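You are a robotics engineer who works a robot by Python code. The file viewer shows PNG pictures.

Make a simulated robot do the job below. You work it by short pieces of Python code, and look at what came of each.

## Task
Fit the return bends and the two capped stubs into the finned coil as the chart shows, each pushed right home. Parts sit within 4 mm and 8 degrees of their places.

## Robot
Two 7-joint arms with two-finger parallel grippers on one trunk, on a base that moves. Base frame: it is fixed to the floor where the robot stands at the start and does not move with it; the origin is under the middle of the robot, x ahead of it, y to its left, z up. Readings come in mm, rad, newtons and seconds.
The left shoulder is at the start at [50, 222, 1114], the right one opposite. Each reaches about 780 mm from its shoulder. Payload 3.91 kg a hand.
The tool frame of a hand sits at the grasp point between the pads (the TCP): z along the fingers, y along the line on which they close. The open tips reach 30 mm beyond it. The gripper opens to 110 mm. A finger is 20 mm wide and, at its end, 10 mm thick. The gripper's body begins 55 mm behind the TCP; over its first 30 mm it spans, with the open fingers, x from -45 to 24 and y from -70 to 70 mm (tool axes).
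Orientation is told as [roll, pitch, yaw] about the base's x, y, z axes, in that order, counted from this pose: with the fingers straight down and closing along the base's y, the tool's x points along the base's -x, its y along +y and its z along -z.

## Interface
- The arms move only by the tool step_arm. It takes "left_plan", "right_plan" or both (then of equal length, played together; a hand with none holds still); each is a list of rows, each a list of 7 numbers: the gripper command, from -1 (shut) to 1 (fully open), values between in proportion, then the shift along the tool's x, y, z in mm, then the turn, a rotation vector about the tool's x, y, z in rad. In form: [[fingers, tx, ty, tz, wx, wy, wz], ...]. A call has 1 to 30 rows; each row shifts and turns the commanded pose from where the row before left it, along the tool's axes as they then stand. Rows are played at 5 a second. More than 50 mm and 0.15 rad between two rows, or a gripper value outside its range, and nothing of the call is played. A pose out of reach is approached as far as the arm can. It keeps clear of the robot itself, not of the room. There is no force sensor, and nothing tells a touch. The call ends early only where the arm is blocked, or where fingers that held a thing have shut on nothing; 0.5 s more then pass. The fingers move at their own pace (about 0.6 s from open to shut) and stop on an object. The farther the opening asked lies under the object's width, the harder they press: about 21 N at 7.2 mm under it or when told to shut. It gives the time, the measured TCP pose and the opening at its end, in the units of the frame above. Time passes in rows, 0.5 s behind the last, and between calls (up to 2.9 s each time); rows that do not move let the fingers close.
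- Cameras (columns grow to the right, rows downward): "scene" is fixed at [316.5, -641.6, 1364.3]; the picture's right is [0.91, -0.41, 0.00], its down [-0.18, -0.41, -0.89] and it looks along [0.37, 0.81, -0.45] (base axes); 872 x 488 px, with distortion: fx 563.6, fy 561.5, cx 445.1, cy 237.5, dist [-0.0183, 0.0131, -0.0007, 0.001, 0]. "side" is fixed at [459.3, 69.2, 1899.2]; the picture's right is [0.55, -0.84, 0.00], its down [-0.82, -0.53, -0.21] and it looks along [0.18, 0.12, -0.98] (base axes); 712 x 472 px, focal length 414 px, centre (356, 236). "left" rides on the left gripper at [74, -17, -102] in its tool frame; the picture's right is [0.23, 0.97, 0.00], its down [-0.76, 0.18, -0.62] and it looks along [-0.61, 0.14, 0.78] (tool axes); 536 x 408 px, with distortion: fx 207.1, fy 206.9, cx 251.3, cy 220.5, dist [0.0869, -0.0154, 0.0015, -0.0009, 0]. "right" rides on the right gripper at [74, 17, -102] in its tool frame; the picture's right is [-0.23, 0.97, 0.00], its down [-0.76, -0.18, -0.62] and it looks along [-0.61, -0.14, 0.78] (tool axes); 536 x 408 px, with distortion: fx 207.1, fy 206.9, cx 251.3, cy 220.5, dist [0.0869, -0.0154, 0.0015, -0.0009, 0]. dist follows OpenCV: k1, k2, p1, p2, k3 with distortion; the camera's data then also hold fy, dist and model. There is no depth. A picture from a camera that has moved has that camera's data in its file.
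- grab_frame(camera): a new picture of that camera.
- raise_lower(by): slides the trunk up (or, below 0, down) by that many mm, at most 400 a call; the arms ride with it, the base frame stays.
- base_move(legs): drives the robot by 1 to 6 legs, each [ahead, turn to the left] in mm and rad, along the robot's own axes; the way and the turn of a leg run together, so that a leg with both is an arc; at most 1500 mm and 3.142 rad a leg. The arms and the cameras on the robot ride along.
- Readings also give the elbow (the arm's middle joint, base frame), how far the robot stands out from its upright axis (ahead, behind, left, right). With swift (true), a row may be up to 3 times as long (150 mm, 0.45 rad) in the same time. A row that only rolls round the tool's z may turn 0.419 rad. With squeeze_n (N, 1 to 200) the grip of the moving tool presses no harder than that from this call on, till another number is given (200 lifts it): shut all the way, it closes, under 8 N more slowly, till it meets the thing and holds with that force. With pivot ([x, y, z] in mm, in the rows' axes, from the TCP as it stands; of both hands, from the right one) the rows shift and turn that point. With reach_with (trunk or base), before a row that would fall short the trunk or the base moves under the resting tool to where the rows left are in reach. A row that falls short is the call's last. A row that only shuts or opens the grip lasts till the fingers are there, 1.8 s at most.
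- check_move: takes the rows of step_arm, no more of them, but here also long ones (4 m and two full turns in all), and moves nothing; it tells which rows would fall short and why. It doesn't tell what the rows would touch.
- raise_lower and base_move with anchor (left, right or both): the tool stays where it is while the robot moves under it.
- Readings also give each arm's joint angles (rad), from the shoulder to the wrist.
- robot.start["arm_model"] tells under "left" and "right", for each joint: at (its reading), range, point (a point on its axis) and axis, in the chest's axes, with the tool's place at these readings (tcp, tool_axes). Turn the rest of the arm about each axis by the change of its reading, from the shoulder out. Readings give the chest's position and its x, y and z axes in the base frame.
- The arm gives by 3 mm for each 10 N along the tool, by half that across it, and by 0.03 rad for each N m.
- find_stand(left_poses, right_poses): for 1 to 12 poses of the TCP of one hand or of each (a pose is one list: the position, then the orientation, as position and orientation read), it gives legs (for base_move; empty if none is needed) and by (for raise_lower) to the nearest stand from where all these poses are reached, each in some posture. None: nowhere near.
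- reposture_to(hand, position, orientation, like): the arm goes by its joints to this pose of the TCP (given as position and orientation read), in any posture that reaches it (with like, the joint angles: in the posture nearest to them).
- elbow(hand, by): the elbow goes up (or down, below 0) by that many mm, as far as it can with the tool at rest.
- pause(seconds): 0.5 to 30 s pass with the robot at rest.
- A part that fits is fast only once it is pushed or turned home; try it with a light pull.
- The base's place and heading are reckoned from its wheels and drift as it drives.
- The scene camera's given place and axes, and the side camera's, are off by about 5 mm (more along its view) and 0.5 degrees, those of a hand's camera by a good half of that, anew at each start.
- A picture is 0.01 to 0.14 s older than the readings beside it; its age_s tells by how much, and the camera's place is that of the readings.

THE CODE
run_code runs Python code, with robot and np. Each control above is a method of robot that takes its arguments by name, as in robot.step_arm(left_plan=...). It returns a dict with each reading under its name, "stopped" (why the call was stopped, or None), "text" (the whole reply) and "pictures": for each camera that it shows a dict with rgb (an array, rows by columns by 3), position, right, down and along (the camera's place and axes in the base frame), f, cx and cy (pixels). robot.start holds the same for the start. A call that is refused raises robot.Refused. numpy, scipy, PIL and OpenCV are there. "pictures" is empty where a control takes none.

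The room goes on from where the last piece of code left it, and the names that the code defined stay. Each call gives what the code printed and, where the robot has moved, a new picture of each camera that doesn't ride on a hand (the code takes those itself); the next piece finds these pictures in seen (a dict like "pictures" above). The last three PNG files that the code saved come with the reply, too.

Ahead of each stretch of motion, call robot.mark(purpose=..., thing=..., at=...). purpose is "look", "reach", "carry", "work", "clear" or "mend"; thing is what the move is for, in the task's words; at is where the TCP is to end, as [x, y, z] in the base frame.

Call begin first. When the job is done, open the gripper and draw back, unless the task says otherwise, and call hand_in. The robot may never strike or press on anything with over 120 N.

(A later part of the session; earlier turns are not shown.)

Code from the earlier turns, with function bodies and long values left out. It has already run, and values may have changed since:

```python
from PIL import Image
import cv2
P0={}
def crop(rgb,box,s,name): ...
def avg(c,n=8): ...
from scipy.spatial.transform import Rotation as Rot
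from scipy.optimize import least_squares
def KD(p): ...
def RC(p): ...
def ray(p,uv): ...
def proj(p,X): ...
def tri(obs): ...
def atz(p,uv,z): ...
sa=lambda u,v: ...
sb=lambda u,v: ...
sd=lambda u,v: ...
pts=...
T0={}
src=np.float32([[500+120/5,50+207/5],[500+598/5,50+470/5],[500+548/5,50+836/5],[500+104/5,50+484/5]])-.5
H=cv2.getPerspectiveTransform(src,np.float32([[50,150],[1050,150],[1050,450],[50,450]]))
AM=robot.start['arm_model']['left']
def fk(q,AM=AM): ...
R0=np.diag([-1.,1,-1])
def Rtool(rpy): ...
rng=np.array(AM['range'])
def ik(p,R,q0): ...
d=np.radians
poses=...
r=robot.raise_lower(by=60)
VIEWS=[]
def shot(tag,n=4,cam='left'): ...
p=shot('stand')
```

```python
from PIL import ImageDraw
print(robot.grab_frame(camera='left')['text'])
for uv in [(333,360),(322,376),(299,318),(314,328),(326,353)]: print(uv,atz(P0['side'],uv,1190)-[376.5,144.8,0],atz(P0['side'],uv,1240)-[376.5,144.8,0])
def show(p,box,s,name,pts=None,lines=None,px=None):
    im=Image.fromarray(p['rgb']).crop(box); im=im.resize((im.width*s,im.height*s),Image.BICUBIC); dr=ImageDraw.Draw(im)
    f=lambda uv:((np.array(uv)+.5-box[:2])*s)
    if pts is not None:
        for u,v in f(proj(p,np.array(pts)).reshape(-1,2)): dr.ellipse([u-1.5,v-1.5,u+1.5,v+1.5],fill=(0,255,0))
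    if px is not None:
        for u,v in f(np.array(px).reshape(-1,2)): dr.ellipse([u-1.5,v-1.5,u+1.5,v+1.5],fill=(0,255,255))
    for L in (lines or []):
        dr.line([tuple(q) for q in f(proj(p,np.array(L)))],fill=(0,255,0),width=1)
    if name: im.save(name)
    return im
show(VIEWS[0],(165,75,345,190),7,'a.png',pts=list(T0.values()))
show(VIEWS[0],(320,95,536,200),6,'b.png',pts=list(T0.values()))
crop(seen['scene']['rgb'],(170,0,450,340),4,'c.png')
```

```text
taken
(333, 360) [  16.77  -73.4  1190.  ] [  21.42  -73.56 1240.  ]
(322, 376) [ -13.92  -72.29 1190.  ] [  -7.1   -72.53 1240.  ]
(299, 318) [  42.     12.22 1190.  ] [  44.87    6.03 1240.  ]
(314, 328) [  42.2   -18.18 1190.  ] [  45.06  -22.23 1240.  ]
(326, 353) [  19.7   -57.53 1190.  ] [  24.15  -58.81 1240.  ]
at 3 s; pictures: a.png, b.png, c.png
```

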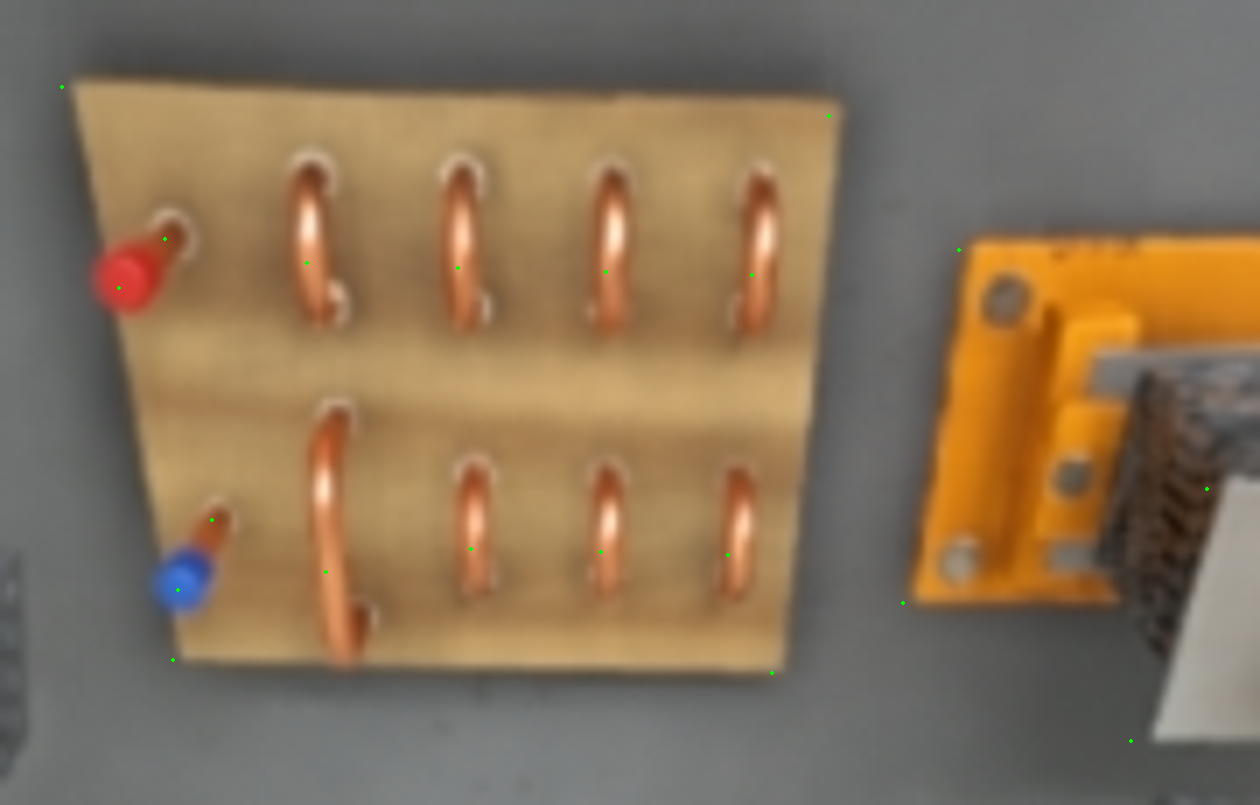

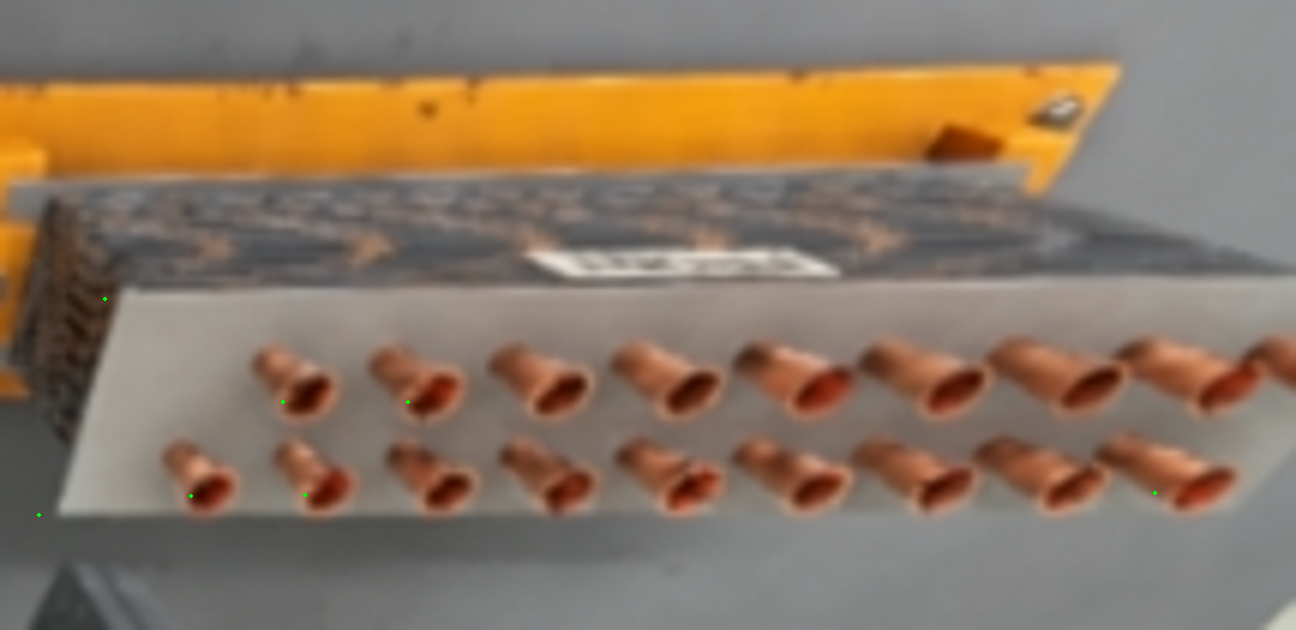

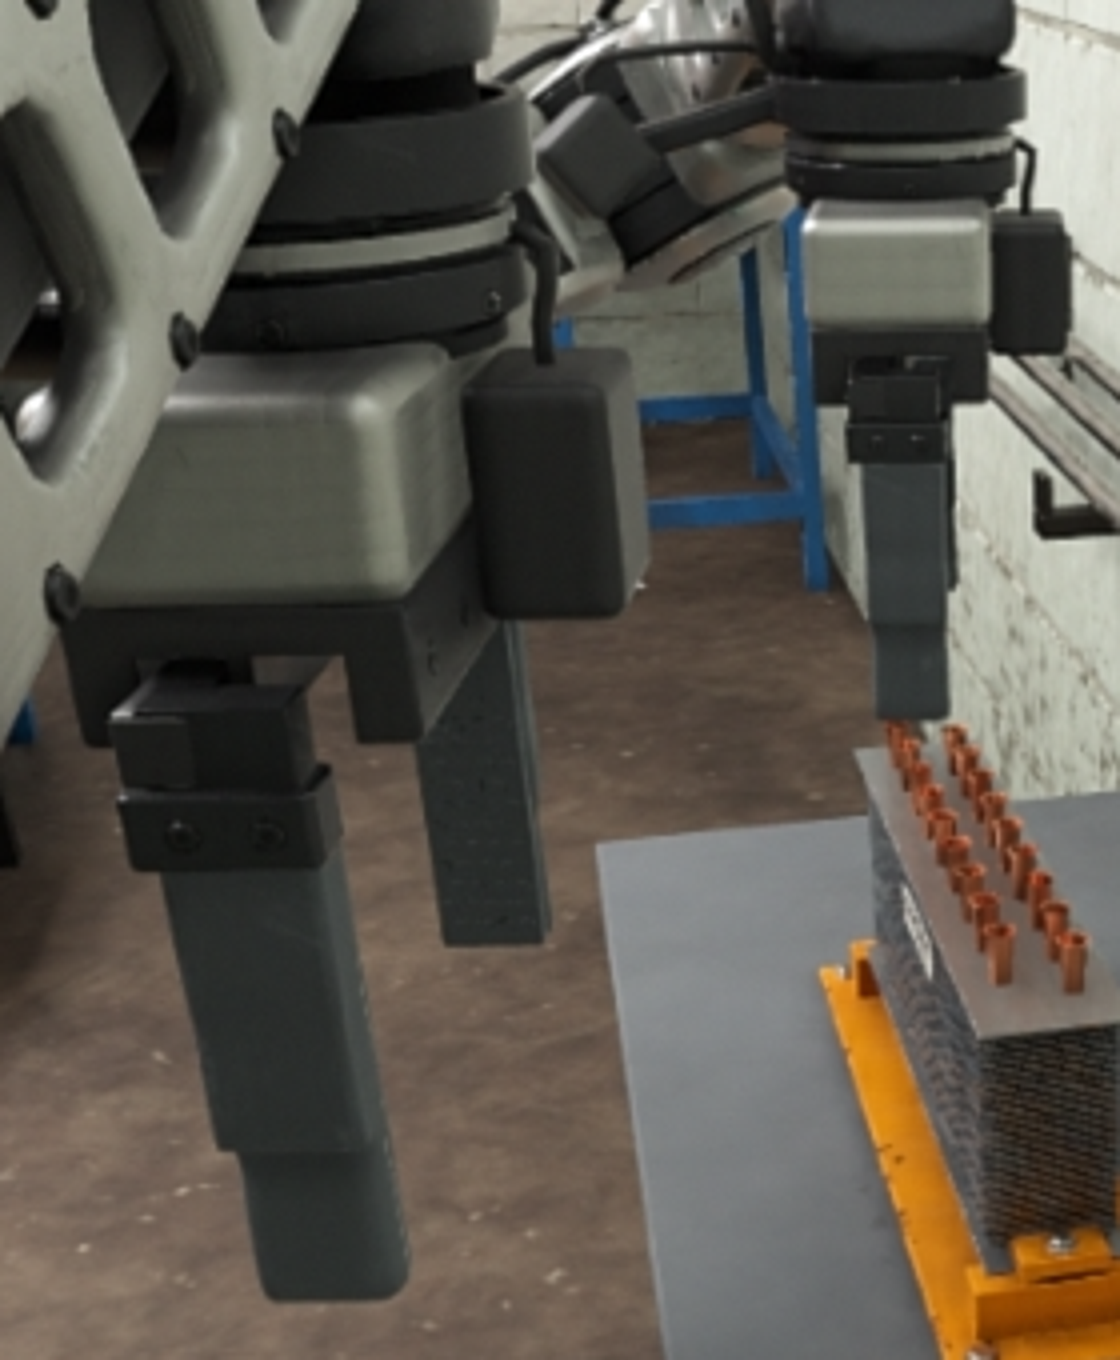

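```python
from scipy.spatial.transform import Slerp
CMD={'p':np.array([533.4,-34.1,1177.3]),'R':Rtool([0,0,-0.383]),'g':110.}
LOG=[]
gcmd=lambda mm:float(np.clip(mm/55-1,-1,1))
def rows_from(poses):
    p,R=CMD['p'],CMD['R'];rows=[]
    for q,Q,g in poses:
        rows.append([gcmd(g)]+list(map(float,R.T@(q-p)))+list(map(float,Rot.from_matrix(R.T@Q).as_rotvec())));p,R=q,Q
    return rows
def rpy(R): return Rot.from_matrix(R@R0).as_euler('xyz')
def play(poses,**kw):
    global last
    rows=rows_from(poses); r=robot.step_arm(left_plan=rows,**kw); last=r
    CMD.update(p=np.array(poses[-1][0],float),R=poses[-1][1],g=poses[-1][2])
    LOG.append((dict(CMD),{k:v for k,v in r.items() if k not in('pictures',)}))
    print('t',r['clock'],'n',len(rows),'cmd',CMD['p'],'meas-cmd',np.array(r['left_position'])-CMD['p'],'drot(mrad)',1000*Rot.from_matrix(Rtool(r['left_orientation'])@CMD['R'].T).as_rotvec(),'gap',r['left_finger_gap'],'chest',r['chest position'][2],'STOP' if r['stopped'] else '',r['stopped'] or '')
    return r
def line(p,R=None,g=None,n=None,v=35,hold=0,ease=True):
    p=np.array(p,float);R=CMD['R'] if R is None else R;g=CMD['g'] if g is None else g
    rv=Rot.from_matrix(R@CMD['R'].T).as_rotvec()
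    if n is None: n=int(max(2,np.ceil(1.55*np.linalg.norm(p-CMD['p'])/v),np.ceil(1.55*np.linalg.norm(rv)/.14)))
    out=[]
    for i in range(1,n+1):
        t=i/n; s=t*t*(3-2*t) if ease else t
        out.append((CMD['p']+s*(p-CMD['p']),Rot.from_rotvec(rv*s).as_matrix()@CMD['R'],g))
    return out+[out[-1]]*hold
def shot(tag,n=4,cam='left'):
    rs=[robot.grab_frame(camera=cam) for i in range(n+1)][1:]
    p=dict(rs[-1]['pictures'][cam]); p['rgb']=np.clip(np.mean([q['pictures'][cam]['rgb'].astype(float) for q in rs],0)+.5,0,255).astype(np.uint8)
    p['tag']=tag;p['cmd']=dict(CMD);p['rd']={k:v for k,v in last.items() if k!='pictures'}
    if cam=='left': VIEWS.append(p)
    return p
VIEWS[0]['cmd']=dict(CMD);VIEWS[0]['rd']={k:v for k,v in r.items() if k!='pictures'}
Ryaw=lambda deg:Rtool([0,0,np.radians(deg)])
robot.mark(purpose='reach',thing='first short return bend',at=[559,7,950])
r=play(line([559,7,950],Ryaw(-10),g=30,v=45));print(r['text']);print(r['pictures'].keys())
p=shot('in1');show(p,(0,0,536,300),3,'a.png',pts=list(T0.values()))
```

```text
t 5.4 n 9 cmd [559.   7. 950.] meas-cmd [ 1.6 -0.7 -0.2] drot(mrad) [ 3.94 -0.69  1.53] gap 29.7 chest 1173.6  
clock: 5.4
left_position: [560.6, 6.3, 949.8]
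left_orientation: [0.004, 0.0, -0.173]
left_finger_gap: 29.7
left_joint angles: [1.587, 0.897, -1.709, 2.044, -1.621, 1.459, -1.782]
left_elbow: [529.0, 288.2, 1171.9]
right_position: [350.6, -289.0, 1200.8]
right_orientation: [-0.001, 0.0, -0.385]
right_finger_gap: 110.1
right_joint angles: [1.911, 0.756, -1.134, 2.049, -0.993, 2.011, -1.658]
right_elbow: [219.7, -505.0, 1260.0]
left joints allow a turn about the tool's z of: [1.222, -4.712]
trunk travel left (down, up): [-416.0, 66.0]
robot x, y, heading: [129.9, -24.6, -0.385]
stands out: [434.0, 293.0, 504.0, 482.0]
chest position: [129.2, -27.3, 1173.6]
chest axes: [[0.9272, -0.3747, 0.0], [0.3747, 0.9272, 0.0], [0.0, 0.0, 1.0]]
dict_keys([])
at 5 s; pictures: scene, side, a.png
```

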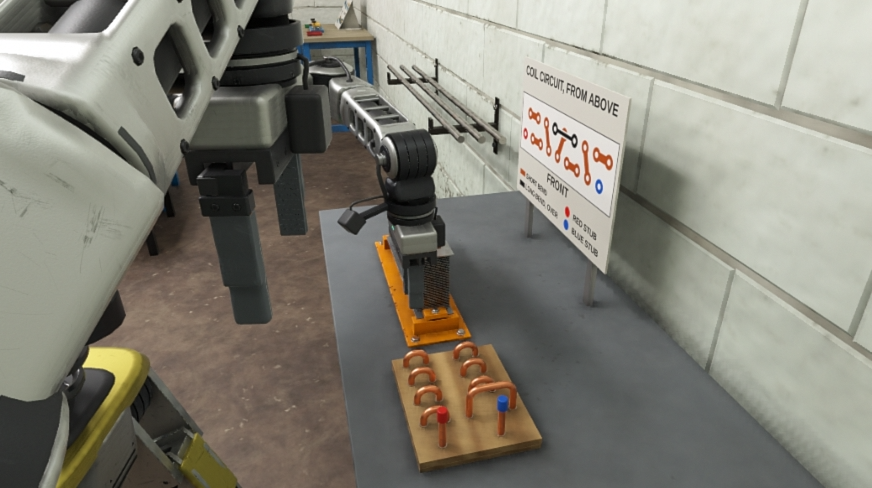

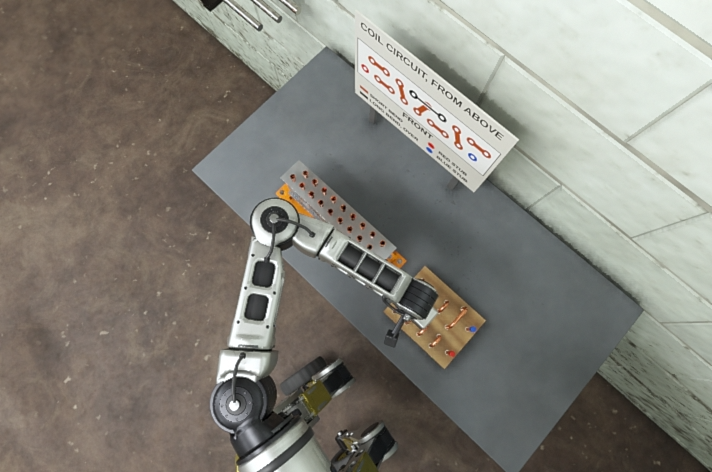

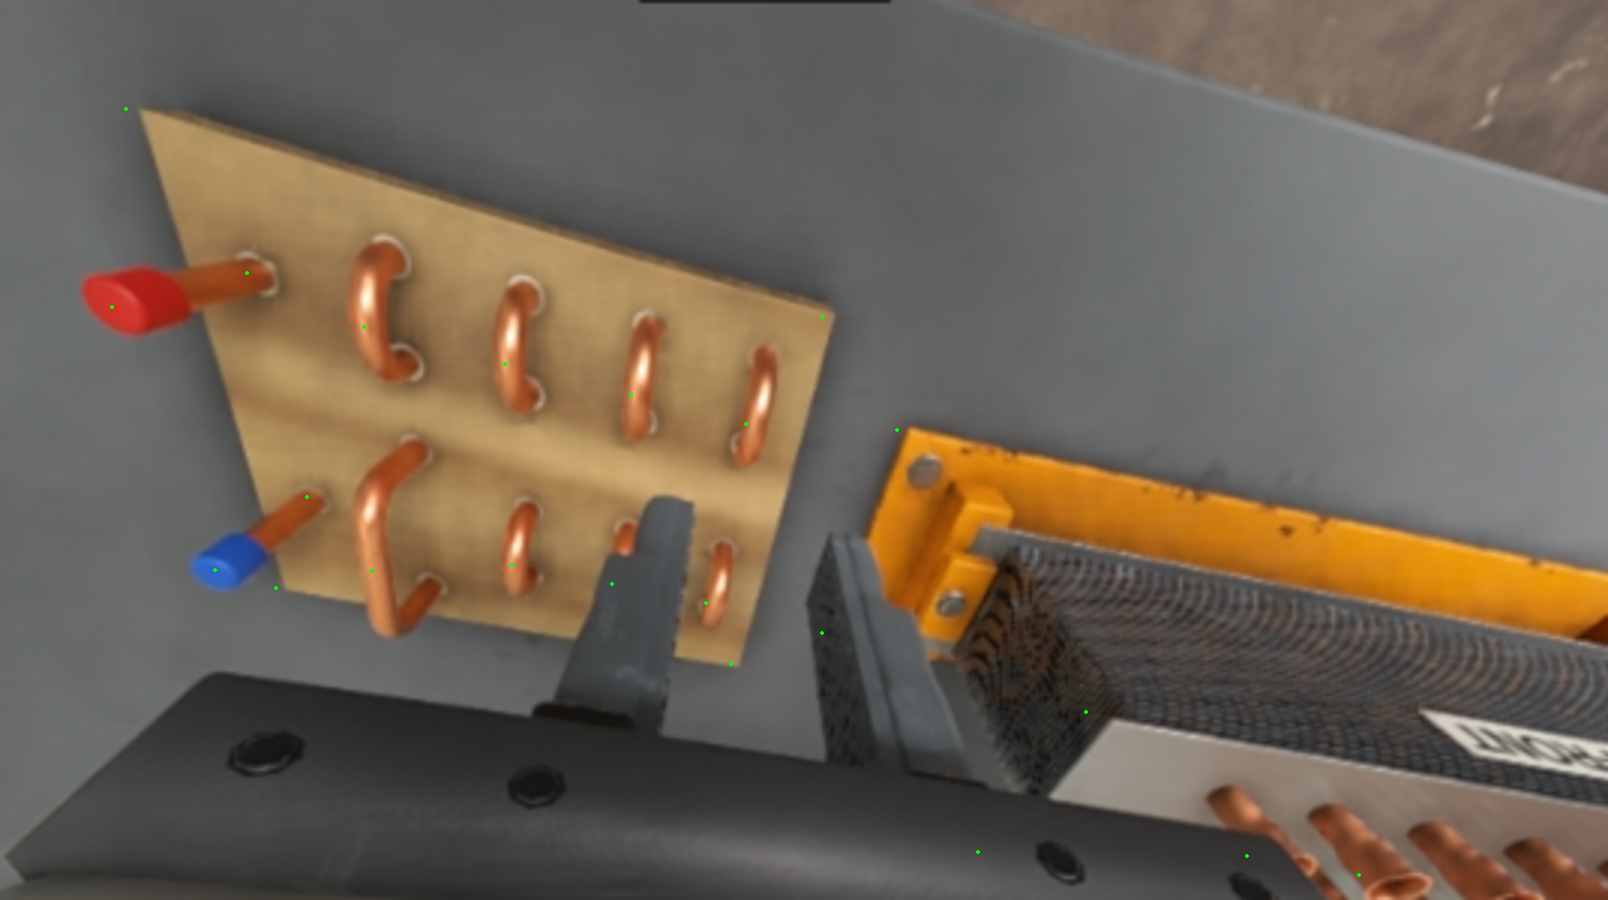

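```python
# nominal hand-eye
al=np.array([-0.607,0.142,0.782]);al/=np.linalg.norm(al);rt=np.array([0.228,0.9737,0]);rt-=al*(rt@al);rt/=np.linalg.norm(rt)
HR0=np.array([rt,np.cross(al,rt),al]).T;HP0=np.array([73.6,-17.2,-102.3])
for v in VIEWS:
    Rm=Rtool(v['rd']['left_orientation']);print(Rm.T@(v['position']-v['rd']['left_position']),1000*Rot.from_matrix(Rm.T@RC(v)@HR0.T).as_rotvec())
def withpose(p,pos,R):
    q=dict(p);q.update(position=np.array(pos),right=R[:,0],down=R[:,1],along=R[:,2]);return q
def fing(g):
    L=[]
    for s in(-1,1):
        y=s*g/2
        L.append([[10,y,-30],[10,y,0],[10,y,30],[-10,y,30],[-10,y,0],[-10,y,-30]]);L.append([[10,y,30],[10,y+s*10,30],[10,y+s*10,5]])
    return L
ims=[show(withpose(VIEWS[0],HP0,HR0),(95,140,195,240),7,None,lines=fing(110)),show(withpose(VIEWS[0],HP0,HR0),(305,175,405,275),7,None,lines=fing(110))]
def hcat(ims,name):
    W=sum(i.width for i in ims);H=max(i.height for i in ims);o=Image.new('RGB',(W,H));x=0
    for i in ims:o.paste(i,(x,0));x+=i.width
    o.save(name)
hcat(ims,'a.png')
show(withpose(VIEWS[1],HP0,HR0),(175,150,335,270),8,'b.png',lines=fing(29.7))
```

```text
[  73.28  -15.28 -102.53] [ 0.92 -0.09  0.13]
[  73.41  -16.37 -103.07] [ 0.45 -0.03  1.83]
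at 5 s; pictures: a.png, b.png
```

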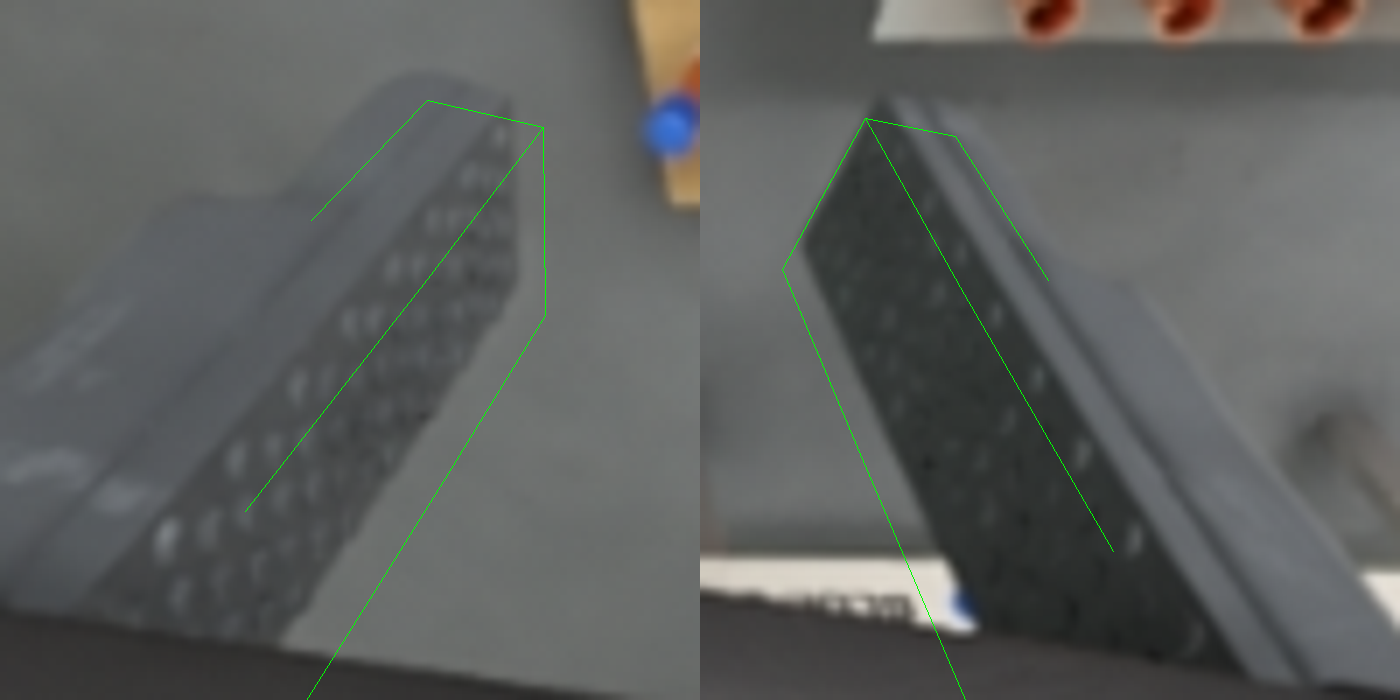

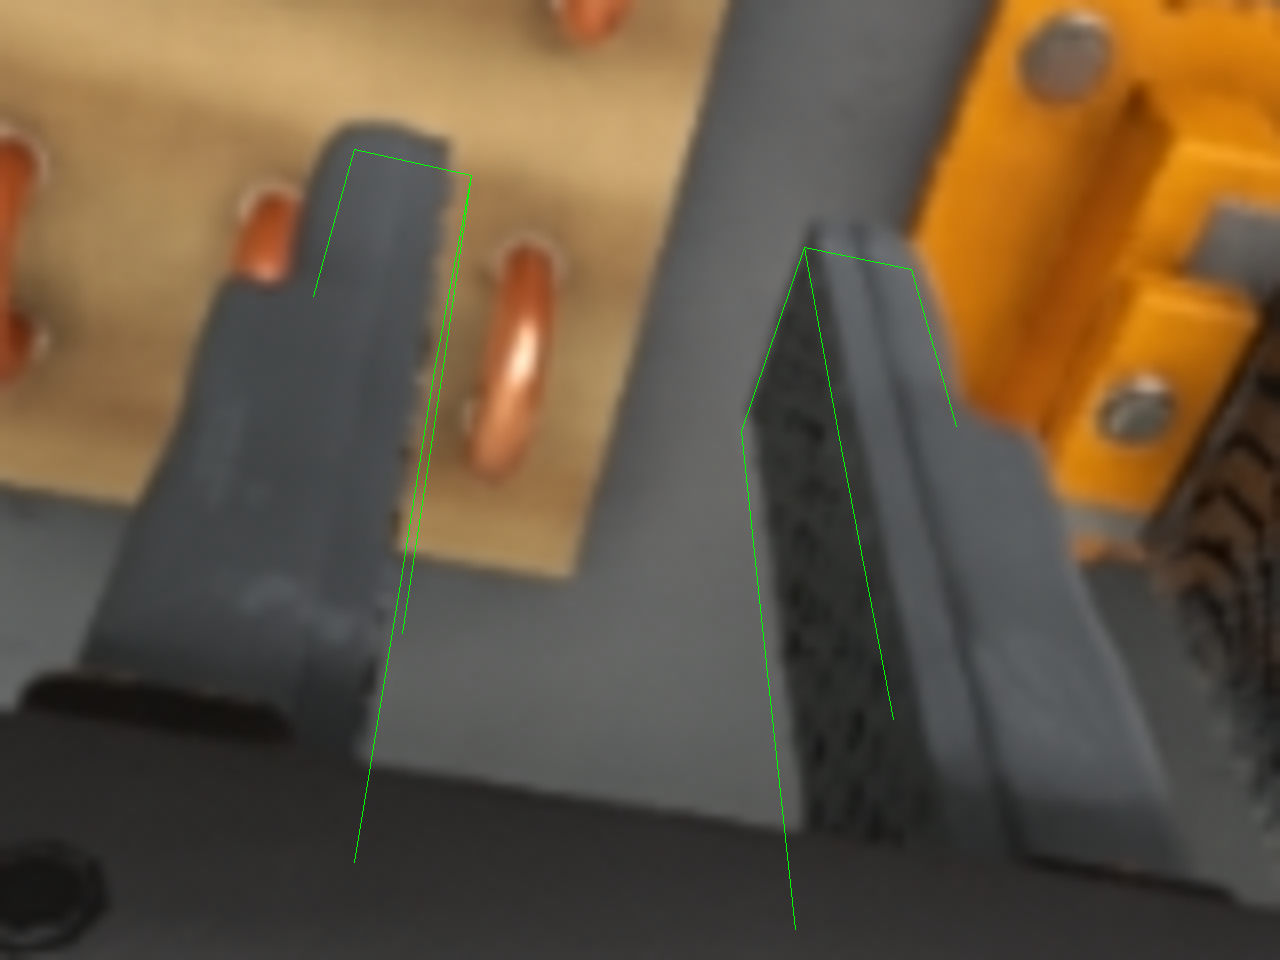

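```python
from scipy.ndimage import map_coordinates, gaussian_filter
Rz=lambda a:np.array([[np.cos(a),-np.sin(a),0],[np.sin(a),np.cos(a),0],[0,0,1.]])
def rv(v): return cv2.Rodrigues(np.array(v,float))[0]
PAR={};PRI={}
def addp(k,v,s): PAR[k]=np.array(v,float);PRI[k]=(np.array(v,float),np.ones(len(v))*s)
addp('he',np.zeros(6),[3,3,3,6,6,6])        # mm, mrad
addp('scene',np.zeros(6),[8,8,8,12,12,12]);addp('side',np.zeros(6),[8,8,10,12,12,12])
addp('tray',[592,-84,798,-176],[10,10,10,30]);addp('traysz',[164,210],[5,5])
addp('coil',[660.4,261,924.5,-174],[10,10,10,30]);addp('plate',[65,330],[5,5])
addp('grid',[31.75,24],[.5,3]);addp('fing',[0,0,0],[.5,.3,.3])
def toolpose(v,P):
    d=P[v['id']];return v['p0']+d[:3],rv(d[3:]/1000)@v['R0']
def hecam(v,P): return withpose(v,HP0+P['he'][:3],rv(P['he'][3:]/1000)@HR0)
def cam(v,P=None):
    P=P or PAR
    if v['id'] in('scene','side'):
        d=P[v['id']];return withpose(v,v['position']+d[:3],rv(d[3:]/1000)@RC(v))
    p,R=toolpose(v,P);return withpose(v,p+R@(HP0+P['he'][:3]),R@rv(P['he'][3:]/1000)@HR0)
def regview(v):
    v['id']='v%d'%[i for i,w in enumerate(VIEWS) if w is v][0]
    Rm=Rtool(v['rd']['left_orientation']);Rc=RC(v)@HR0.T
    v['R0']=Rot.from_matrix([Rm,Rc]).mean().as_matrix()
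    v['p0']=(np.array(v['rd']['left_position'])+v['position']-v['R0']@HP0)/2
    addp(v['id'],np.zeros(6),[.7,.7,.7,2,2,2])
for v in VIEWS: regview(v)
P0['scene']['id']='scene';P0['side']['id']='side'
def fr(P,k,X): return np.array(X,float)@Rz(P[k][3]/1000).T+P[k][:3]
def sockl(P,n):
    pt=P['grid'][0];i=int(n[1]);b=n[0]=='B'
    return np.array([(1 if b else -1)*pt*.4330,(4-i)*pt+(-.25 if b else .25)*pt,P['grid'][1]])
def point(P,n):
    if n[0] in 'FB': return fr(P,'coil',sockl(P,n))
    if n[0]=='t':
        s={'1':(-1,1),'2':(1,1),'3':(1,-1),'4':(-1,-1)}[n[1]];return fr(P,'tray',[s[0]*P['traysz'][0]/2,s[1]*P['traysz'][1]/2,0])
    if n[:2]=='pl':
        s={'1':(-1,1),'4':(1,1),'3':(1,-1),'2':(-1,-1)}[n[2]];return fr(P,'coil',[s[0]*P['plate'][0]/2,s[1]*P['plate'][1]/2,0])
    return P[n]
for k in['base1','base2','red','blue']: addp(k,T0[k],20)
OBS={}
def pobs(v,D,s=.5):
    names=list(D);uv=np.array([D[n] for n in names],float)
    return lambda P:((proj(cam(v,P),np.array([point(P,n) for n in names]))-uv)/s).ravel()
use=['F0','F8','B0','B8','F7','B7','pl1','pl2','pl3','base1','base2','t1','t2','t3','t4','red','blue']
OBS['scene_p']=pobs(P0['scene'],{k:np.array(pts[k][0])-.5 for k in use})
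OBS['side_p']=pobs(P0['side'],{**{k:np.array(pts[k][1])-.5 for k in use},'pl4':np.array(sd(171,51))-.5})
z=lambda box,s:(lambda u,v:np.array([box[0]+u/s-.5,box[1]+v/s-.5]))
a=z((165,75),7);b=z((320,95),6)
OBS['v0_p']=pobs(VIEWS[0],{'t4':a(73,81),'t1':a(843,103),'t2':a(784,672),'t3':a(181,659),'red':a(125,281),'blue':a(180,585),'base1':a(971,241),'base2':a(914,602),'pl2':a(1227,478),'pl3':a(1151,741),'F8':b(309,393),'F7':b(435,393),'F6':b(561,392),'F5':b(692,391),'F3':b(957,387),'F2':b(1092,385),'B8':b(210,490),'B7':b(328,490),'B6':b(448,490),'B3':b(820,488),'B2':b(947,487),'B0':b(1204,487)})
a=z((0,0),3)
OBS['v1_p']=pobs(VIEWS[1],{'t4':a(139,109),'t1':a(834,314),'t2':a(740,666),'t3':a(284,589),'red':a(114,303),'blue':a(215,570),'base1':a(907,429),'pl2':a(1115,719)})
def fobs(v,g,corn,edges):
    def f(P):
        c=hecam(v,P);out=[];F=P['fing']
        X=lambda sx,sy,zz:[sx*(10+F[1]),sy*(g/2+F[0]),zz+F[2]]
        for (sx,sy),uv in corn.items(): out+=list((proj(c,X(sx,sy,30))-uv)/.5)
        for (sx,sy),uv in edges.items():
            o,dd=ray(c,uv);n=np.cross(np.array(X(sx,sy,30))-o,[0,0,1.]);out.append(207*n@dd/np.linalg.norm(n)/.5)
        return np.array(out)
    return f
a=z((95,140),7);b=z((305,175),7);c=z((175,150),8)
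OBS['f0']=fobs(VIEWS[0],110,{(1,-1):a(511,93),(-1,-1):a(521,285),(1,1):b(180,92),(-1,1):b(103,247)},{(1,-1):a(85,590),(-1,-1):a(283,640),(1,1):b(550,678),(-1,1):b(275,620)})
OBS['f1']=fobs(VIEWS[1],29.7,{(1,-1):c(451,141),(1,1):c(813,218),(-1,1):c(751,412)},{(1,-1):c(358,750),(-1,1):c(804,825),(1,1):c(940,790)})
def solve(keys=None,obs=None,verbose=True):
    keys=keys or list(PAR);obs=obs or list(OBS)
    sz=[len(PAR[k]) for k in keys];off=np.r_[0,np.cumsum(sz)]
    class Tr(dict):
        def __getitem__(s,k): s.used.add(k);return dict.__getitem__(s,k)
    dep={}
    for o in obs:
        t=Tr(PAR);t.used=set();OBS[o](t);dep[o]=t.used
    def un(x):
        P=dict(PAR)
        for i,k in enumerate(keys):P[k]=x[off[i]:off[i+1]]
        return P
    m=np.concatenate([PRI[k][0] for k in keys]);s=np.concatenate([PRI[k][1] for k in keys])
    rob=lambda r:np.sign(r)*np.sqrt(4*np.log1p(r*r/4))
    def f(x):
        P=un(x);return np.concatenate([rob(OBS[o](P)) for o in obs]+[(x-m)/s])
    def jac(x):
        P=un(x);base=[rob(OBS[o](P)) for o in obs];ro=np.r_[0,np.cumsum([len(b) for b in base])];J=np.zeros((ro[-1]+len(x),len(x)))
        for i,k in enumerate(keys):
            for j in range(off[i],off[i+1]):
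                y=x.copy();y[j]+=1e-3;Q=un(y)
                for n,o in enumerate(obs):
                    if k in dep[o]:J[ro[n]:ro[n+1],j]=(rob(OBS[o](Q))-base[n])/1e-3
        J[ro[-1]:]=np.diag(1/s);return J
    S=least_squares(f,np.concatenate([PAR[k] for k in keys]),jac=jac,method='lm',max_nfev=40,ftol=1e-5)
    PAR.update(un(S.x));sd_=np.sqrt(np.diag(np.linalg.inv(S.jac.T@S.jac)))
    if verbose:
        for i,k in enumerate(keys):print(k,PAR[k],'+-',sd_[off[i]:off[i+1]])
        print({o:(len(OBS[o](PAR)),round(float(np.sqrt(np.mean(OBS[o](PAR)**2))),2)) for o in obs})
solve()
for k in['a1','a2','a3','a4','b1','b2','b3','L','redb','blueb']:
    X,e=tri([(cam(P0['scene']),np.array(pts[k][0])-.5),(cam(P0['side']),np.array(pts[k][1])-.5)]);print(k,X,(X-PAR['tray'][:3])@Rz(PAR['tray'][3]/1000),e[0])
```

```text
he [-4.71  0.78  1.8  -4.58  5.58  2.71] +- [0.39 0.31 0.69 1.84 2.54 2.38]
scene [-0.93 -4.3  -0.11  6.34 -2.39 -1.92] +- [3.18 3.08 3.41 2.78 3.83 3.02]
side [-2.22 -5.14  0.64  7.28 -0.67  4.61] +- [4.78 4.5  3.64 4.26 4.7  3.28]
tray [ 593.44  -82.99  796.98 -172.04] +- [1.08 0.85 1.77 3.06]
traysz [164.43 210.18] +- [0.87 1.03]
coil [ 660.41  260.17  929.01 -171.59] +- [1.37 1.47 1.43 3.19]
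plate [ 65.77 329.46] +- [0.69 1.68]
grid [31.74 24.43] +- [0.16 0.61]
fing [ 0.65 -0.23 -0.01] +- [0.16 0.12 0.3 ]
v0 [ 0.44  0.18 -0.02  0.18 -0.62 -0.  ] +- [0.6  0.59 0.64 1.61 1.72 1.65]
v1 [-0.43 -0.13 -0.01 -0.15  1.17 -0.29] +- [0.6  0.6  0.64 1.81 1.81 1.68]
base1 [572.28  72.49 783.92] +- [1.15 1.09 2.26]
base2 [680.9   54.67 782.78] +- [1.54 1.34 2.28]
red [ 531.96 -157.08  858.22] +- [0.93 1.03 1.56]
blue [ 610.33 -170.66  857.92] +- [1.14 1.07 1.58]
{'scene_p': (34, 0.43), 'side_p': (36, 0.4), 'v0_p': (44, 0.33), 'v1_p': (16, 0.39), 'f0': (12, 0.57), 'f1': (9, 0.72)}
a1 [560.45   8.44 822.17] [-48.15  84.43  25.2 ] 1.6289756241441642
a2 [553.57 -32.32 820.85] [-47.96  43.1   23.87] 1.7480830743081
a3 [546.37 -73.42 821.77] [-48.02   1.37  24.79] 1.5132034124113891
a4 [ 539.1  -114.74  821.93] [-48.1  -40.58  24.95] 1.210057112621802
b1 [638.09  -5.78 823.14] [30.78 83.72 26.16] 2.077878716134645
b2 [631.27 -45.93 821.71] [30.92 42.99 24.73] 2.084847859309318
b3 [624.33 -86.53 821.39] [31.04  1.8  24.42] 1.1957598910609946
L [ 616.52 -128.3   844.41] [ 30.5  -40.68  47.44] 1.863463289015797
redb [ 531.82 -158.45  798.09] [-47.79 -84.89   1.11] 0.48398081767865575
blueb [ 611.5  -171.96  796.7 ] [ 33.02 -84.56  -0.27] 0.40343396773085216
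at 5 s; pictures: none, as the robot has not moved
```

```python
g=fr(PAR,'tray',[-48,84,0]);print(g)
robot.mark(purpose='reach',thing='first short return bend',at=[g[0],g[1],872])
r=play(line([g[0]-1,g[1]+.3,872],Ryaw(-10),v=35))
p=shot('hover1');regview(p)
def bendc(R=15.875,flat=0,leg=18,n=13,nl=4,rb=None):
    # centreline in x-z, crown at z=0 (z up); returns points, tangents
    rb=rb or R;fl=R-rb
    th=np.linspace(0,np.pi/2,n//2+1)
    C=[[-R,0,-rb-l] for l in np.linspace(leg,0,nl+1)[:-1]];T=[[0,0,1]]*nl
    C+=[[-fl-rb*np.cos(t),0,-rb+rb*np.sin(t)] for t in th];T+=[[np.sin(t),0,np.cos(t)] for t in th]
    C=np.array(C,float);T=np.array(T,float)
    return np.r_[C,C[::-1]*[-1,1,1]],np.r_[T,T[::-1]*[1,1,-1]]
def sil(C,T,o,r):
    V=C-o;V=V-T*np.sum(V*T,1)[:,None];D=np.linalg.norm(V,axis=1)[:,None];V=V/D;N=np.cross(T,V)
    k=np.clip(r/D,0,.99)
    return [C+r*(s*N*np.sqrt(1-k*k)-V*k) for s in(-1,1)]
c=cam(p);L=[]
for x,y in[(-48,84),(-48,42),(-48,0),(-48,-42),(32,84),(32,42),(32,0)]:
    C,T=bendc(leg=9);L+=sil(fr(PAR,'tray',C+[x,y,25]),T@Rz(-.172).T,c['position'],4.76)
show(c,(0,40,400,260),4,'a.png',lines=L)
show(c,(150,110,330,250),7,'b.png')
```

```text
[560.53   7.99 796.98]
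t 6.6 n 4 cmd [559.53   8.29 872.  ] meas-cmd [-0.53  1.71 -0.6 ] drot(mrad) [ 3.94 -0.69  1.53] gap 29.7 chest 1173.6
at 7 s; pictures: scene, side, a.png, b.png
```

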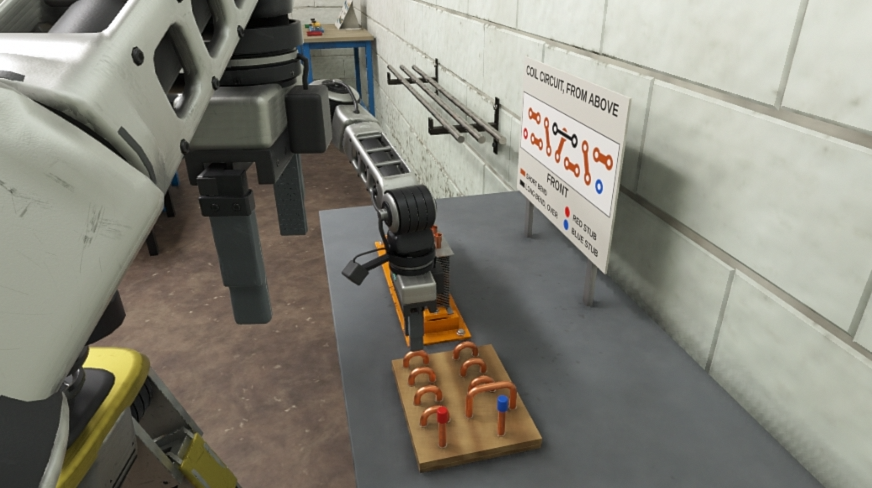

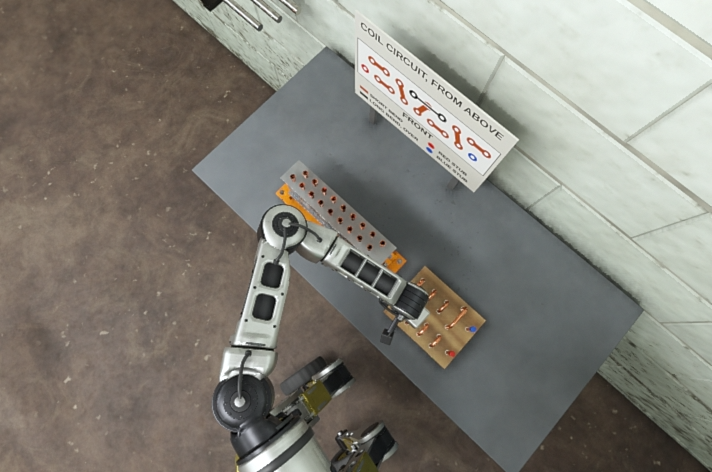

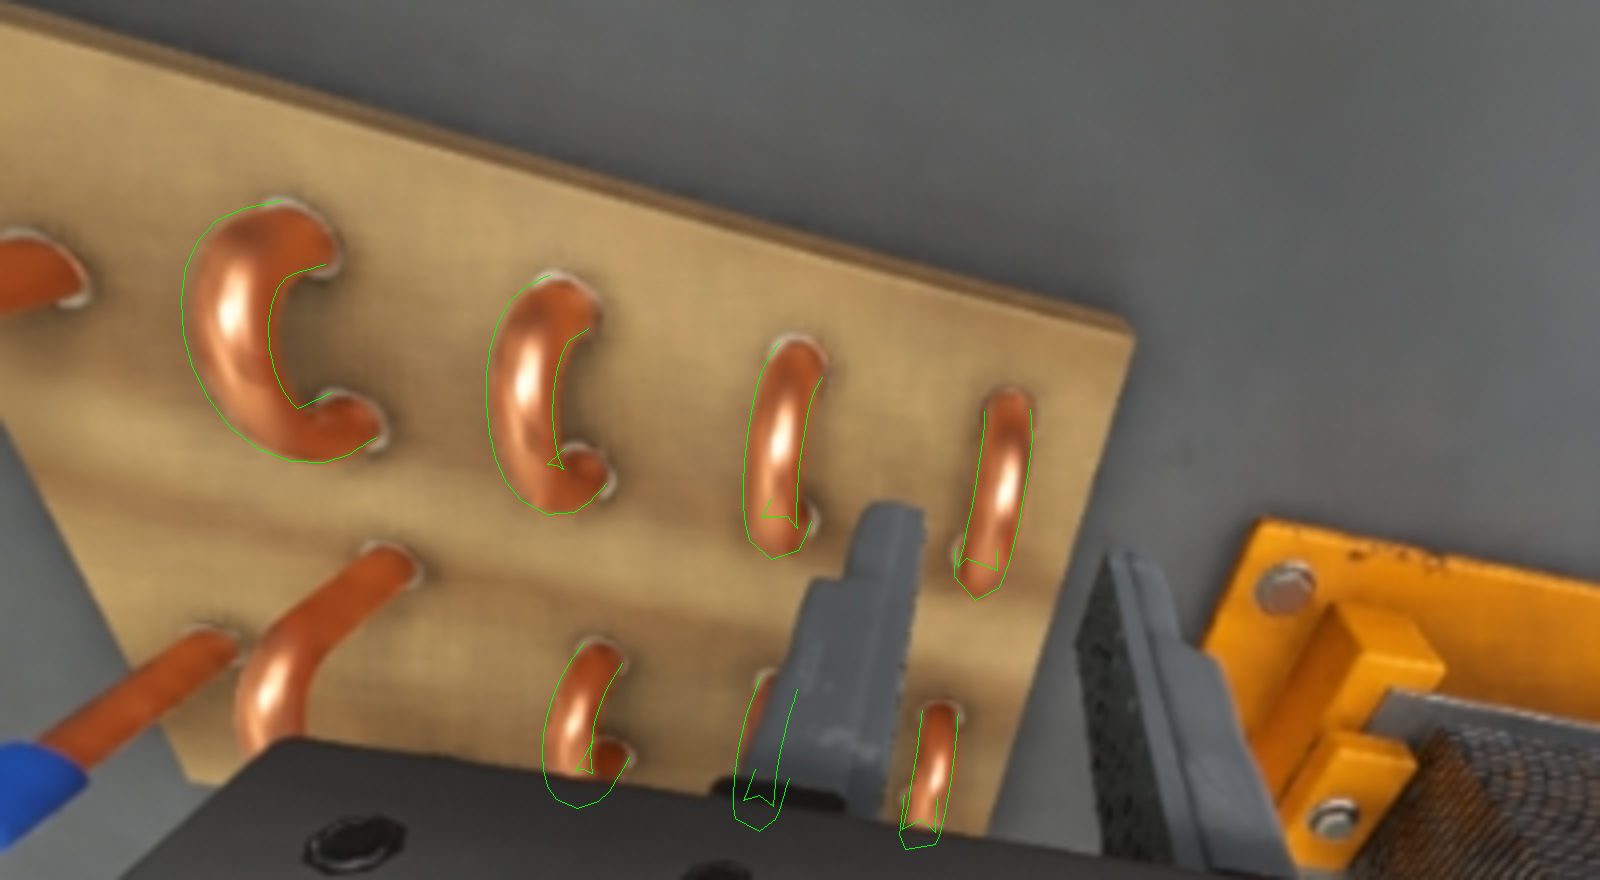

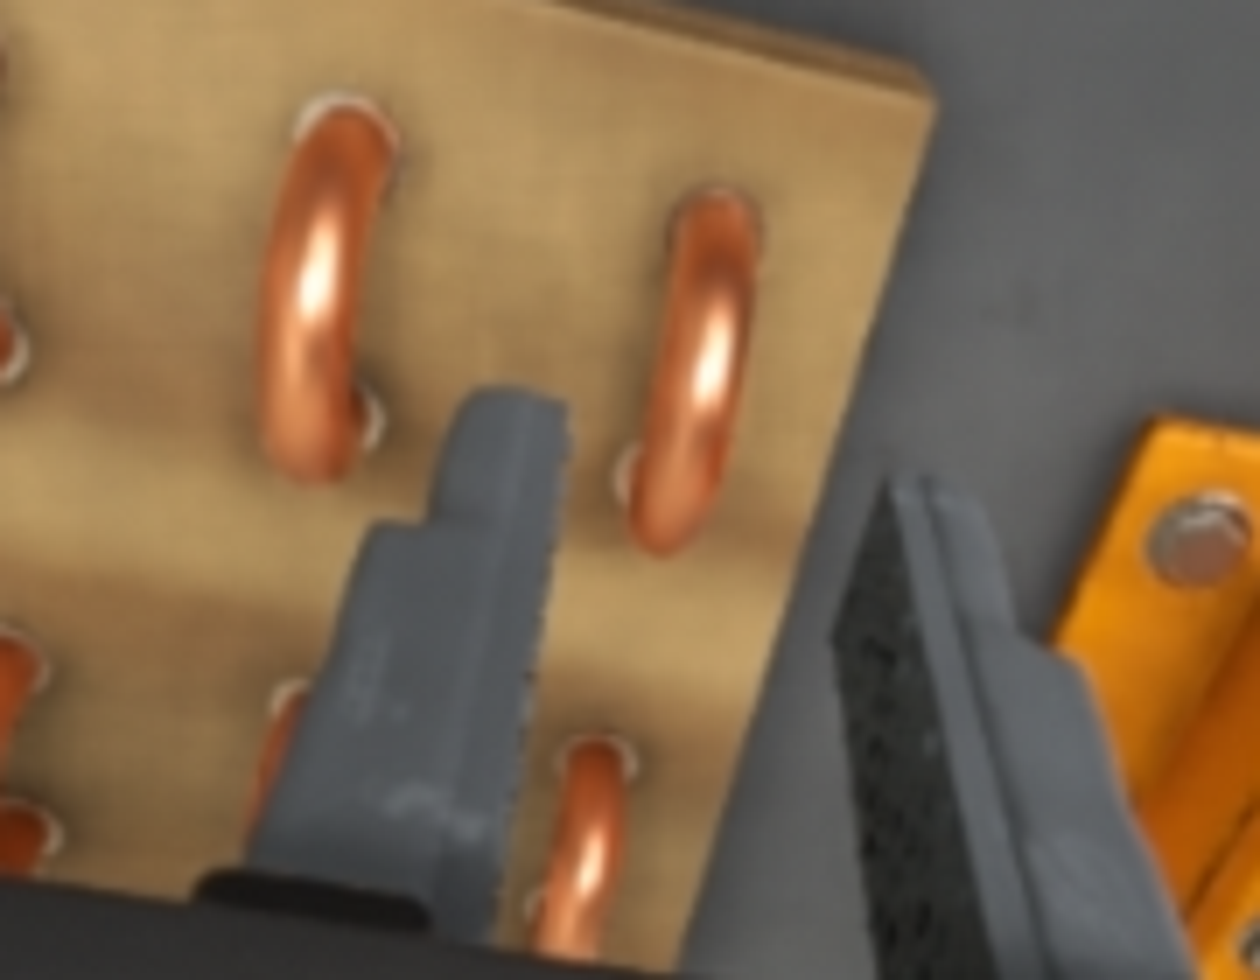

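```python
def handmask(v,dil=2):
    m=np.zeros((408,536),np.uint8)
    if v['id'] in('scene','side'): return np.zeros(v['rgb'].shape[:2],np.uint8)
    cv2.fillPoly(m,[np.array([[0,275],[20,215],[70,213],[95,224],[178,236],[178,232],[212,235],[222,244],[345,262],[425,276],[480,340],[536,380],[536,408],[0,408]],np.int32)],1)
    g=v['rd']['left_finger_gap'];c=hecam(v,PAR)
    for s in(-1,1):
        for z0,z1,t0,t1,w in[(30,0,10.5,11,10.3),(6,-50,15.5,17,11.5)]:
            X=[[x,s*(g/2+y),zz] for x in(-w,w) for zz,t in((z0,t0),(z1,t1)) for y in(.5,t)]
            cv2.fillConvexPoly(m,cv2.convexHull(np.round(proj(c,X)).astype(np.int32)),1)
    m[:3]=1;m[:,:2]=1;m[:,-2:]=1
    return cv2.dilate(m,np.ones((2*dil+1,2*dil+1),np.uint8)) if dil else m
def chan(v,w): return v['rgb'].astype(float)@np.array(w,float)
RED=[1,-1.25,0];WOOD=[1,0,-1];LUM=[.3,.59,.11]
EPX={}
def eobs(name,v,fn,w,rngpx=2.5,thr=6,s=.5,keep=None,camf=None,mask=None):
    # fn(P,o)->(X,Xt,Xout): edge points, points a little along the edge, points a little outside. Channel falls going outward.
    camf=camf or cam
    c=camf(v,PAR);X,Xt,Xo=fn(PAR,c['position']);u=proj(c,X);t=proj(c,Xt)-u;t/=np.linalg.norm(t,axis=1)[:,None]+1e-12
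    n=np.c_[-t[:,1],t[:,0]];n*=np.sign(np.sum(n*(proj(c,Xo)-u),1))[:,None]
    I=chan(v,w) if not isinstance(w,np.ndarray) else w;H,W=I.shape;m=handmask(v) if mask is None else mask
    Xc=(X-c['position'])@RC(c)
    ok=(u[:,0]>3)&(u[:,0]<W-4)&(u[:,1]>3)&(u[:,1]<H-4)&(Xc[:,2]>0)&(np.hypot(Xc[:,0],Xc[:,1])<1.7*Xc[:,2])
    ui=np.clip(np.round(u).astype(int),0,[W-1,H-1]);ok&=m[ui[:,1],ui[:,0]]==0
    if keep is not None: ok&=keep(X,c['position'])
    ss=np.arange(-rngpx-.5,rngpx+.51,.125)
    Q=u[:,None,None]+n[:,None,None]*ss[None,:,None,None]+t[:,None,None]*np.array([-.5,0,.5])[None,None,:,None]
    pr=map_coordinates(I,[Q[...,1],Q[...,0]],order=3,mode='nearest').mean(2)
    gd=pr[:,:-8]-pr[:,8:];sm=ss[4:-4];k=gd.argmax(1);gm=gd.max(1);ok&=(gm>thr)&(k>0)&(k<len(sm)-1)
    wt=np.clip(gd-.7*gm[:,None],0,None)*(np.abs(sm[None]-sm[k][:,None])<1.3);dd=(wt*sm).sum(1)/(wt.sum(1)+1e-9)
    uv=(u+n*dd[:,None])[ok];nn=n[ok];EPX[name]=uv
    if ok.sum()==0: OBS.pop(name,None);return 0
    def f(P):
        c=camf(v,P);return np.sum((proj(c,fn(P,c['position'])[0][ok])-uv)*nn,1)/s
    OBS[name]=f;return ok.sum()
addp('tube',[4.76],[.4]);addp('long',[15.9],[3])
TP={'a1':(-48,84),'a2':(-48,42),'a3':(-48,0),'a4':(-48,-42),'b1':(32,84),'b2':(32,42),'b3':(32,0),'L':(32,-42)}
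addp('crown',[24.5,47],[2,4]);addp('tgrid',[-48,32,42,0],[2,2,.5,1])
for k in TP: addp('p'+k,np.zeros(6),[.4,.7,.1,25,3,15])
def partpose(P,k):
    d=P['p'+k];G=P['tgrid'];x=G[0] if k[0]=='a' else G[1];y=TP[k][1]/42*G[2]+G[3]
    return fr(P,'tray',np.array([x,y,P['crown'][int(k=='L')]])+d[:3]),Rz(P['tray'][3]/1000)@rv(d[3:]/1000)
def shape(P,long,leg):
    return bendc(P['grid'][0],leg=leg,rb=P['long'][0],nl=8,n=15) if long else bendc(P['grid'][0]/2,leg=leg,n=17,nl=3)
def tubeedges(C,T,o,r):
    S=sil(C,T,o,r);X=np.r_[S[0],S[1]];C2=np.r_[C,C];return X,X+np.r_[T,T]*.1,X+(X-C2)*.05
def notinside(C,r,nmin=0):
    # keep the edge points whose sight line passes no other part of the tube
    def k(X,o):
        D=X-o;D/=np.linalg.norm(D,axis=1)[:,None]
        return np.linalg.norm(np.cross((C-o)[None],D[:,None]),axis=2).min(1)>r-.08
    return k
def trayobs(v,parts,rngpx=2.5,s=.7):
    allC=[]
    for k in parts:
        p,R=partpose(PAR,k);allC.append(shape(PAR,k=='L',30 if k=='L' else 9)[0]@R.T+p)
    allC=np.vstack(allC) if parts else None
    for k in parts:
        def fn(P,o,k=k):
            p,R=partpose(P,k);C,T=shape(P,k=='L',24 if k=='L' else 2);return tubeedges(C@R.T+p,T@R.T,o,P['tube'][0])
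        eobs(v['id']+'_'+k,v,fn,RED,rngpx,thr=10,s=s,keep=notinside(allC,PAR['tube'][0]))
    def fn(P,o):
        a,b=P['traysz']/2;t=np.linspace(-.97,.97,24);o1=np.ones(24);X=np.r_[np.c_[a*o1,b*t,0*t],np.c_[a*t,b*o1,0*t],np.c_[-a*o1,b*t,0*t],np.c_[a*t,-b*o1,0*t]]
        T=np.repeat([[0,1,0],[1,0,0],[0,1,0],[1,0,0]],24,0);N=np.repeat([[1,0,0],[0,1,0],[-1,0,0],[0,-1,0]],24,0)
        return fr(P,'tray',X),fr(P,'tray',X+T),fr(P,'tray',X+N)
    eobs(v['id']+'_tray',v,fn,LUM,rngpx,thr=8,s=s*.8)
TV=[P0['scene'],P0['side']]+VIEWS[:3]
for it in range(2):
    for v in TV: trayobs(v,list(TP) if v['id'] not in('side','v0') else [],2)
    solve(verbose=it==1)
v=VIEWS[2];show(v,(0,40,400,260),4,'a.png',px=np.vstack([EPX[k] for k in EPX if k.startswith('v2_')]))
tp,tR=toolpose(v,PAR);pp,pR=partpose(PAR,'a1');print(tp,tp-CMD['p'],pp,tR.T@(pp-tp),rpy(tR)*1000)
```

```text
he [-4.62  0.78  1.85 -4.7   4.87  2.92] +- [0.35 0.28 0.67 1.56 1.86 2.34]
scene [ 1.08 -6.57  0.14  7.62 -0.35 -0.41] +- [2.31 2.17 1.99 1.64 2.22 2.72]
side [-2.78 -4.99 -1.29  7.08 -1.94  5.08] +- [4.04 3.95 2.78 3.57 3.81 2.94]
tray [ 593.89  -83.06  796.15 -171.79] +- [0.75 0.56 1.2  2.6 ]
traysz [165.69 210.77] +- [0.53 0.65]
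coil [ 660.6   260.04  928.88 -171.2 ] +- [1.09 1.07 1.09 3.03]
plate [ 66.14 328.84] +- [0.66 1.35]
grid [31.71 24.74] +- [0.11 0.59]
fing [ 0.66 -0.22 -0.02] +- [0.16 0.12 0.3 ]
v0 [ 0.51  0.33 -0.05  0.3  -0.44 -0.31] +- [0.56 0.54 0.63 1.46 1.59 1.41]
v1 [-0.73 -0.07  0.1   0.43  1.16  0.58] +- [0.46 0.46 0.46 1.49 1.61 1.32]
base1 [572.47  72.77 783.38] +- [0.9  0.9  1.81]
base2 [681.35  54.81 782.28] +- [1.25 1.16 1.87]
red [ 532.07 -157.38  857.79] +- [0.75 0.77 1.17]
blue [ 610.7  -171.01  857.38] +- [0.93 0.82 1.2 ]
v2 [ 0.23 -0.16 -0.05 -0.59 -0.41 -0.68] +- [0.48 0.46 0.54 1.52 1.83 1.36]
tube [4.59] +- [0.03]
long [16.44] +- [0.93]
crown [23.92 45.99] +- [0.23 0.51]
tgrid [-47.62  32.52  42.11  -0.02] +- [0.28 0.27 0.23 0.29]
pa1 [-0.05 -0.02 -0.05 23.26  0.03  8.69] +- [ 0.26  0.41  0.1  10.72  2.99  6.38]
pa2 [  0.03  -0.08  -0.01  -2.77  -0.04 -13.56] +- [ 0.24  0.29  0.1  10.67  2.99  6.21]
pa3 [ 0.1  -0.03  0.01 -6.92 -0.11 -7.2 ] +- [ 0.24  0.29  0.09 12.28  2.98  6.64]
pa4 [-0.07  0.04  0.03  7.04  0.13  2.3 ] +- [ 0.24  0.4   0.09 13.78  2.98  6.71]
pb1 [ 0.04  0.08 -0.   -2.94 -0.06  1.66] +- [ 0.27  0.42  0.1  15.14  2.99  9.47]
pb2 [ 0.08  0.2   0.01 -1.87 -0.07 -3.66] +- [ 0.28  0.45  0.1  23.92  2.99 14.07]
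pb3 [-0.03 -0.19  0.02  3.74  0.04 -8.34] +- [ 0.29  0.31  0.1  14.84  2.99  9.71]
pL [-0.06 -0.   -0.    0.92  0.    1.16] +- [0.26 0.41 0.1  7.26 2.87 3.85]
{'scene_p': (34, 0.54), 'side_p': (36, 0.49), 'v0_p': (44, 0.34), 'v1_p': (16, 0.67), 'f0': (12, 0.57), 'f1': (9, 0.72), 'scene_a1': (44, 0.73), 'scene_a2': (43, 0.58), 'scene_a3': (44, 0.72), 'scene_a4': (36, 0.81), 'scene_b1': (43, 0.57), 'scene_b2': (39, 0.46), 'scene_b3': (18, 0.63), 'scene_L': (59, 0.52), 'scene_tray': (91, 0.52), 'side_tray': (96, 0.2), 'v0_tray': (92, 0.33), 'v1_a1': (38, 0.46), 'v1_a2': (38, 0.42), 'v1_a3': (38, 0.37), 'v1_a4': (39, 0.43), 'v1_b1': (33, 0.53), 'v1_b3': (30, 0.38), 'v1_L': (55, 0.32), 'v1_tray': (84, 0.33), 'v2_a1': (37, 0.41), 'v2_a2': (35, 0.4), 'v2_a3': (37, 0.35), 'v2_a4': (47, 0.35), 'v2_b1': (19, 0.52), 'v2_b3': (19, 0.33), 'v2_L': (23, 0.17), 'v2_tray': (48, 0.17)}
[559.35  10.41 871.99] [-0.18  2.13 -0.01] [561.31   8.02 820.02] [-2.32 -2.2  51.96] [   3.43   -0.46 -173.92]
at 7 s; pictures: a.png
```

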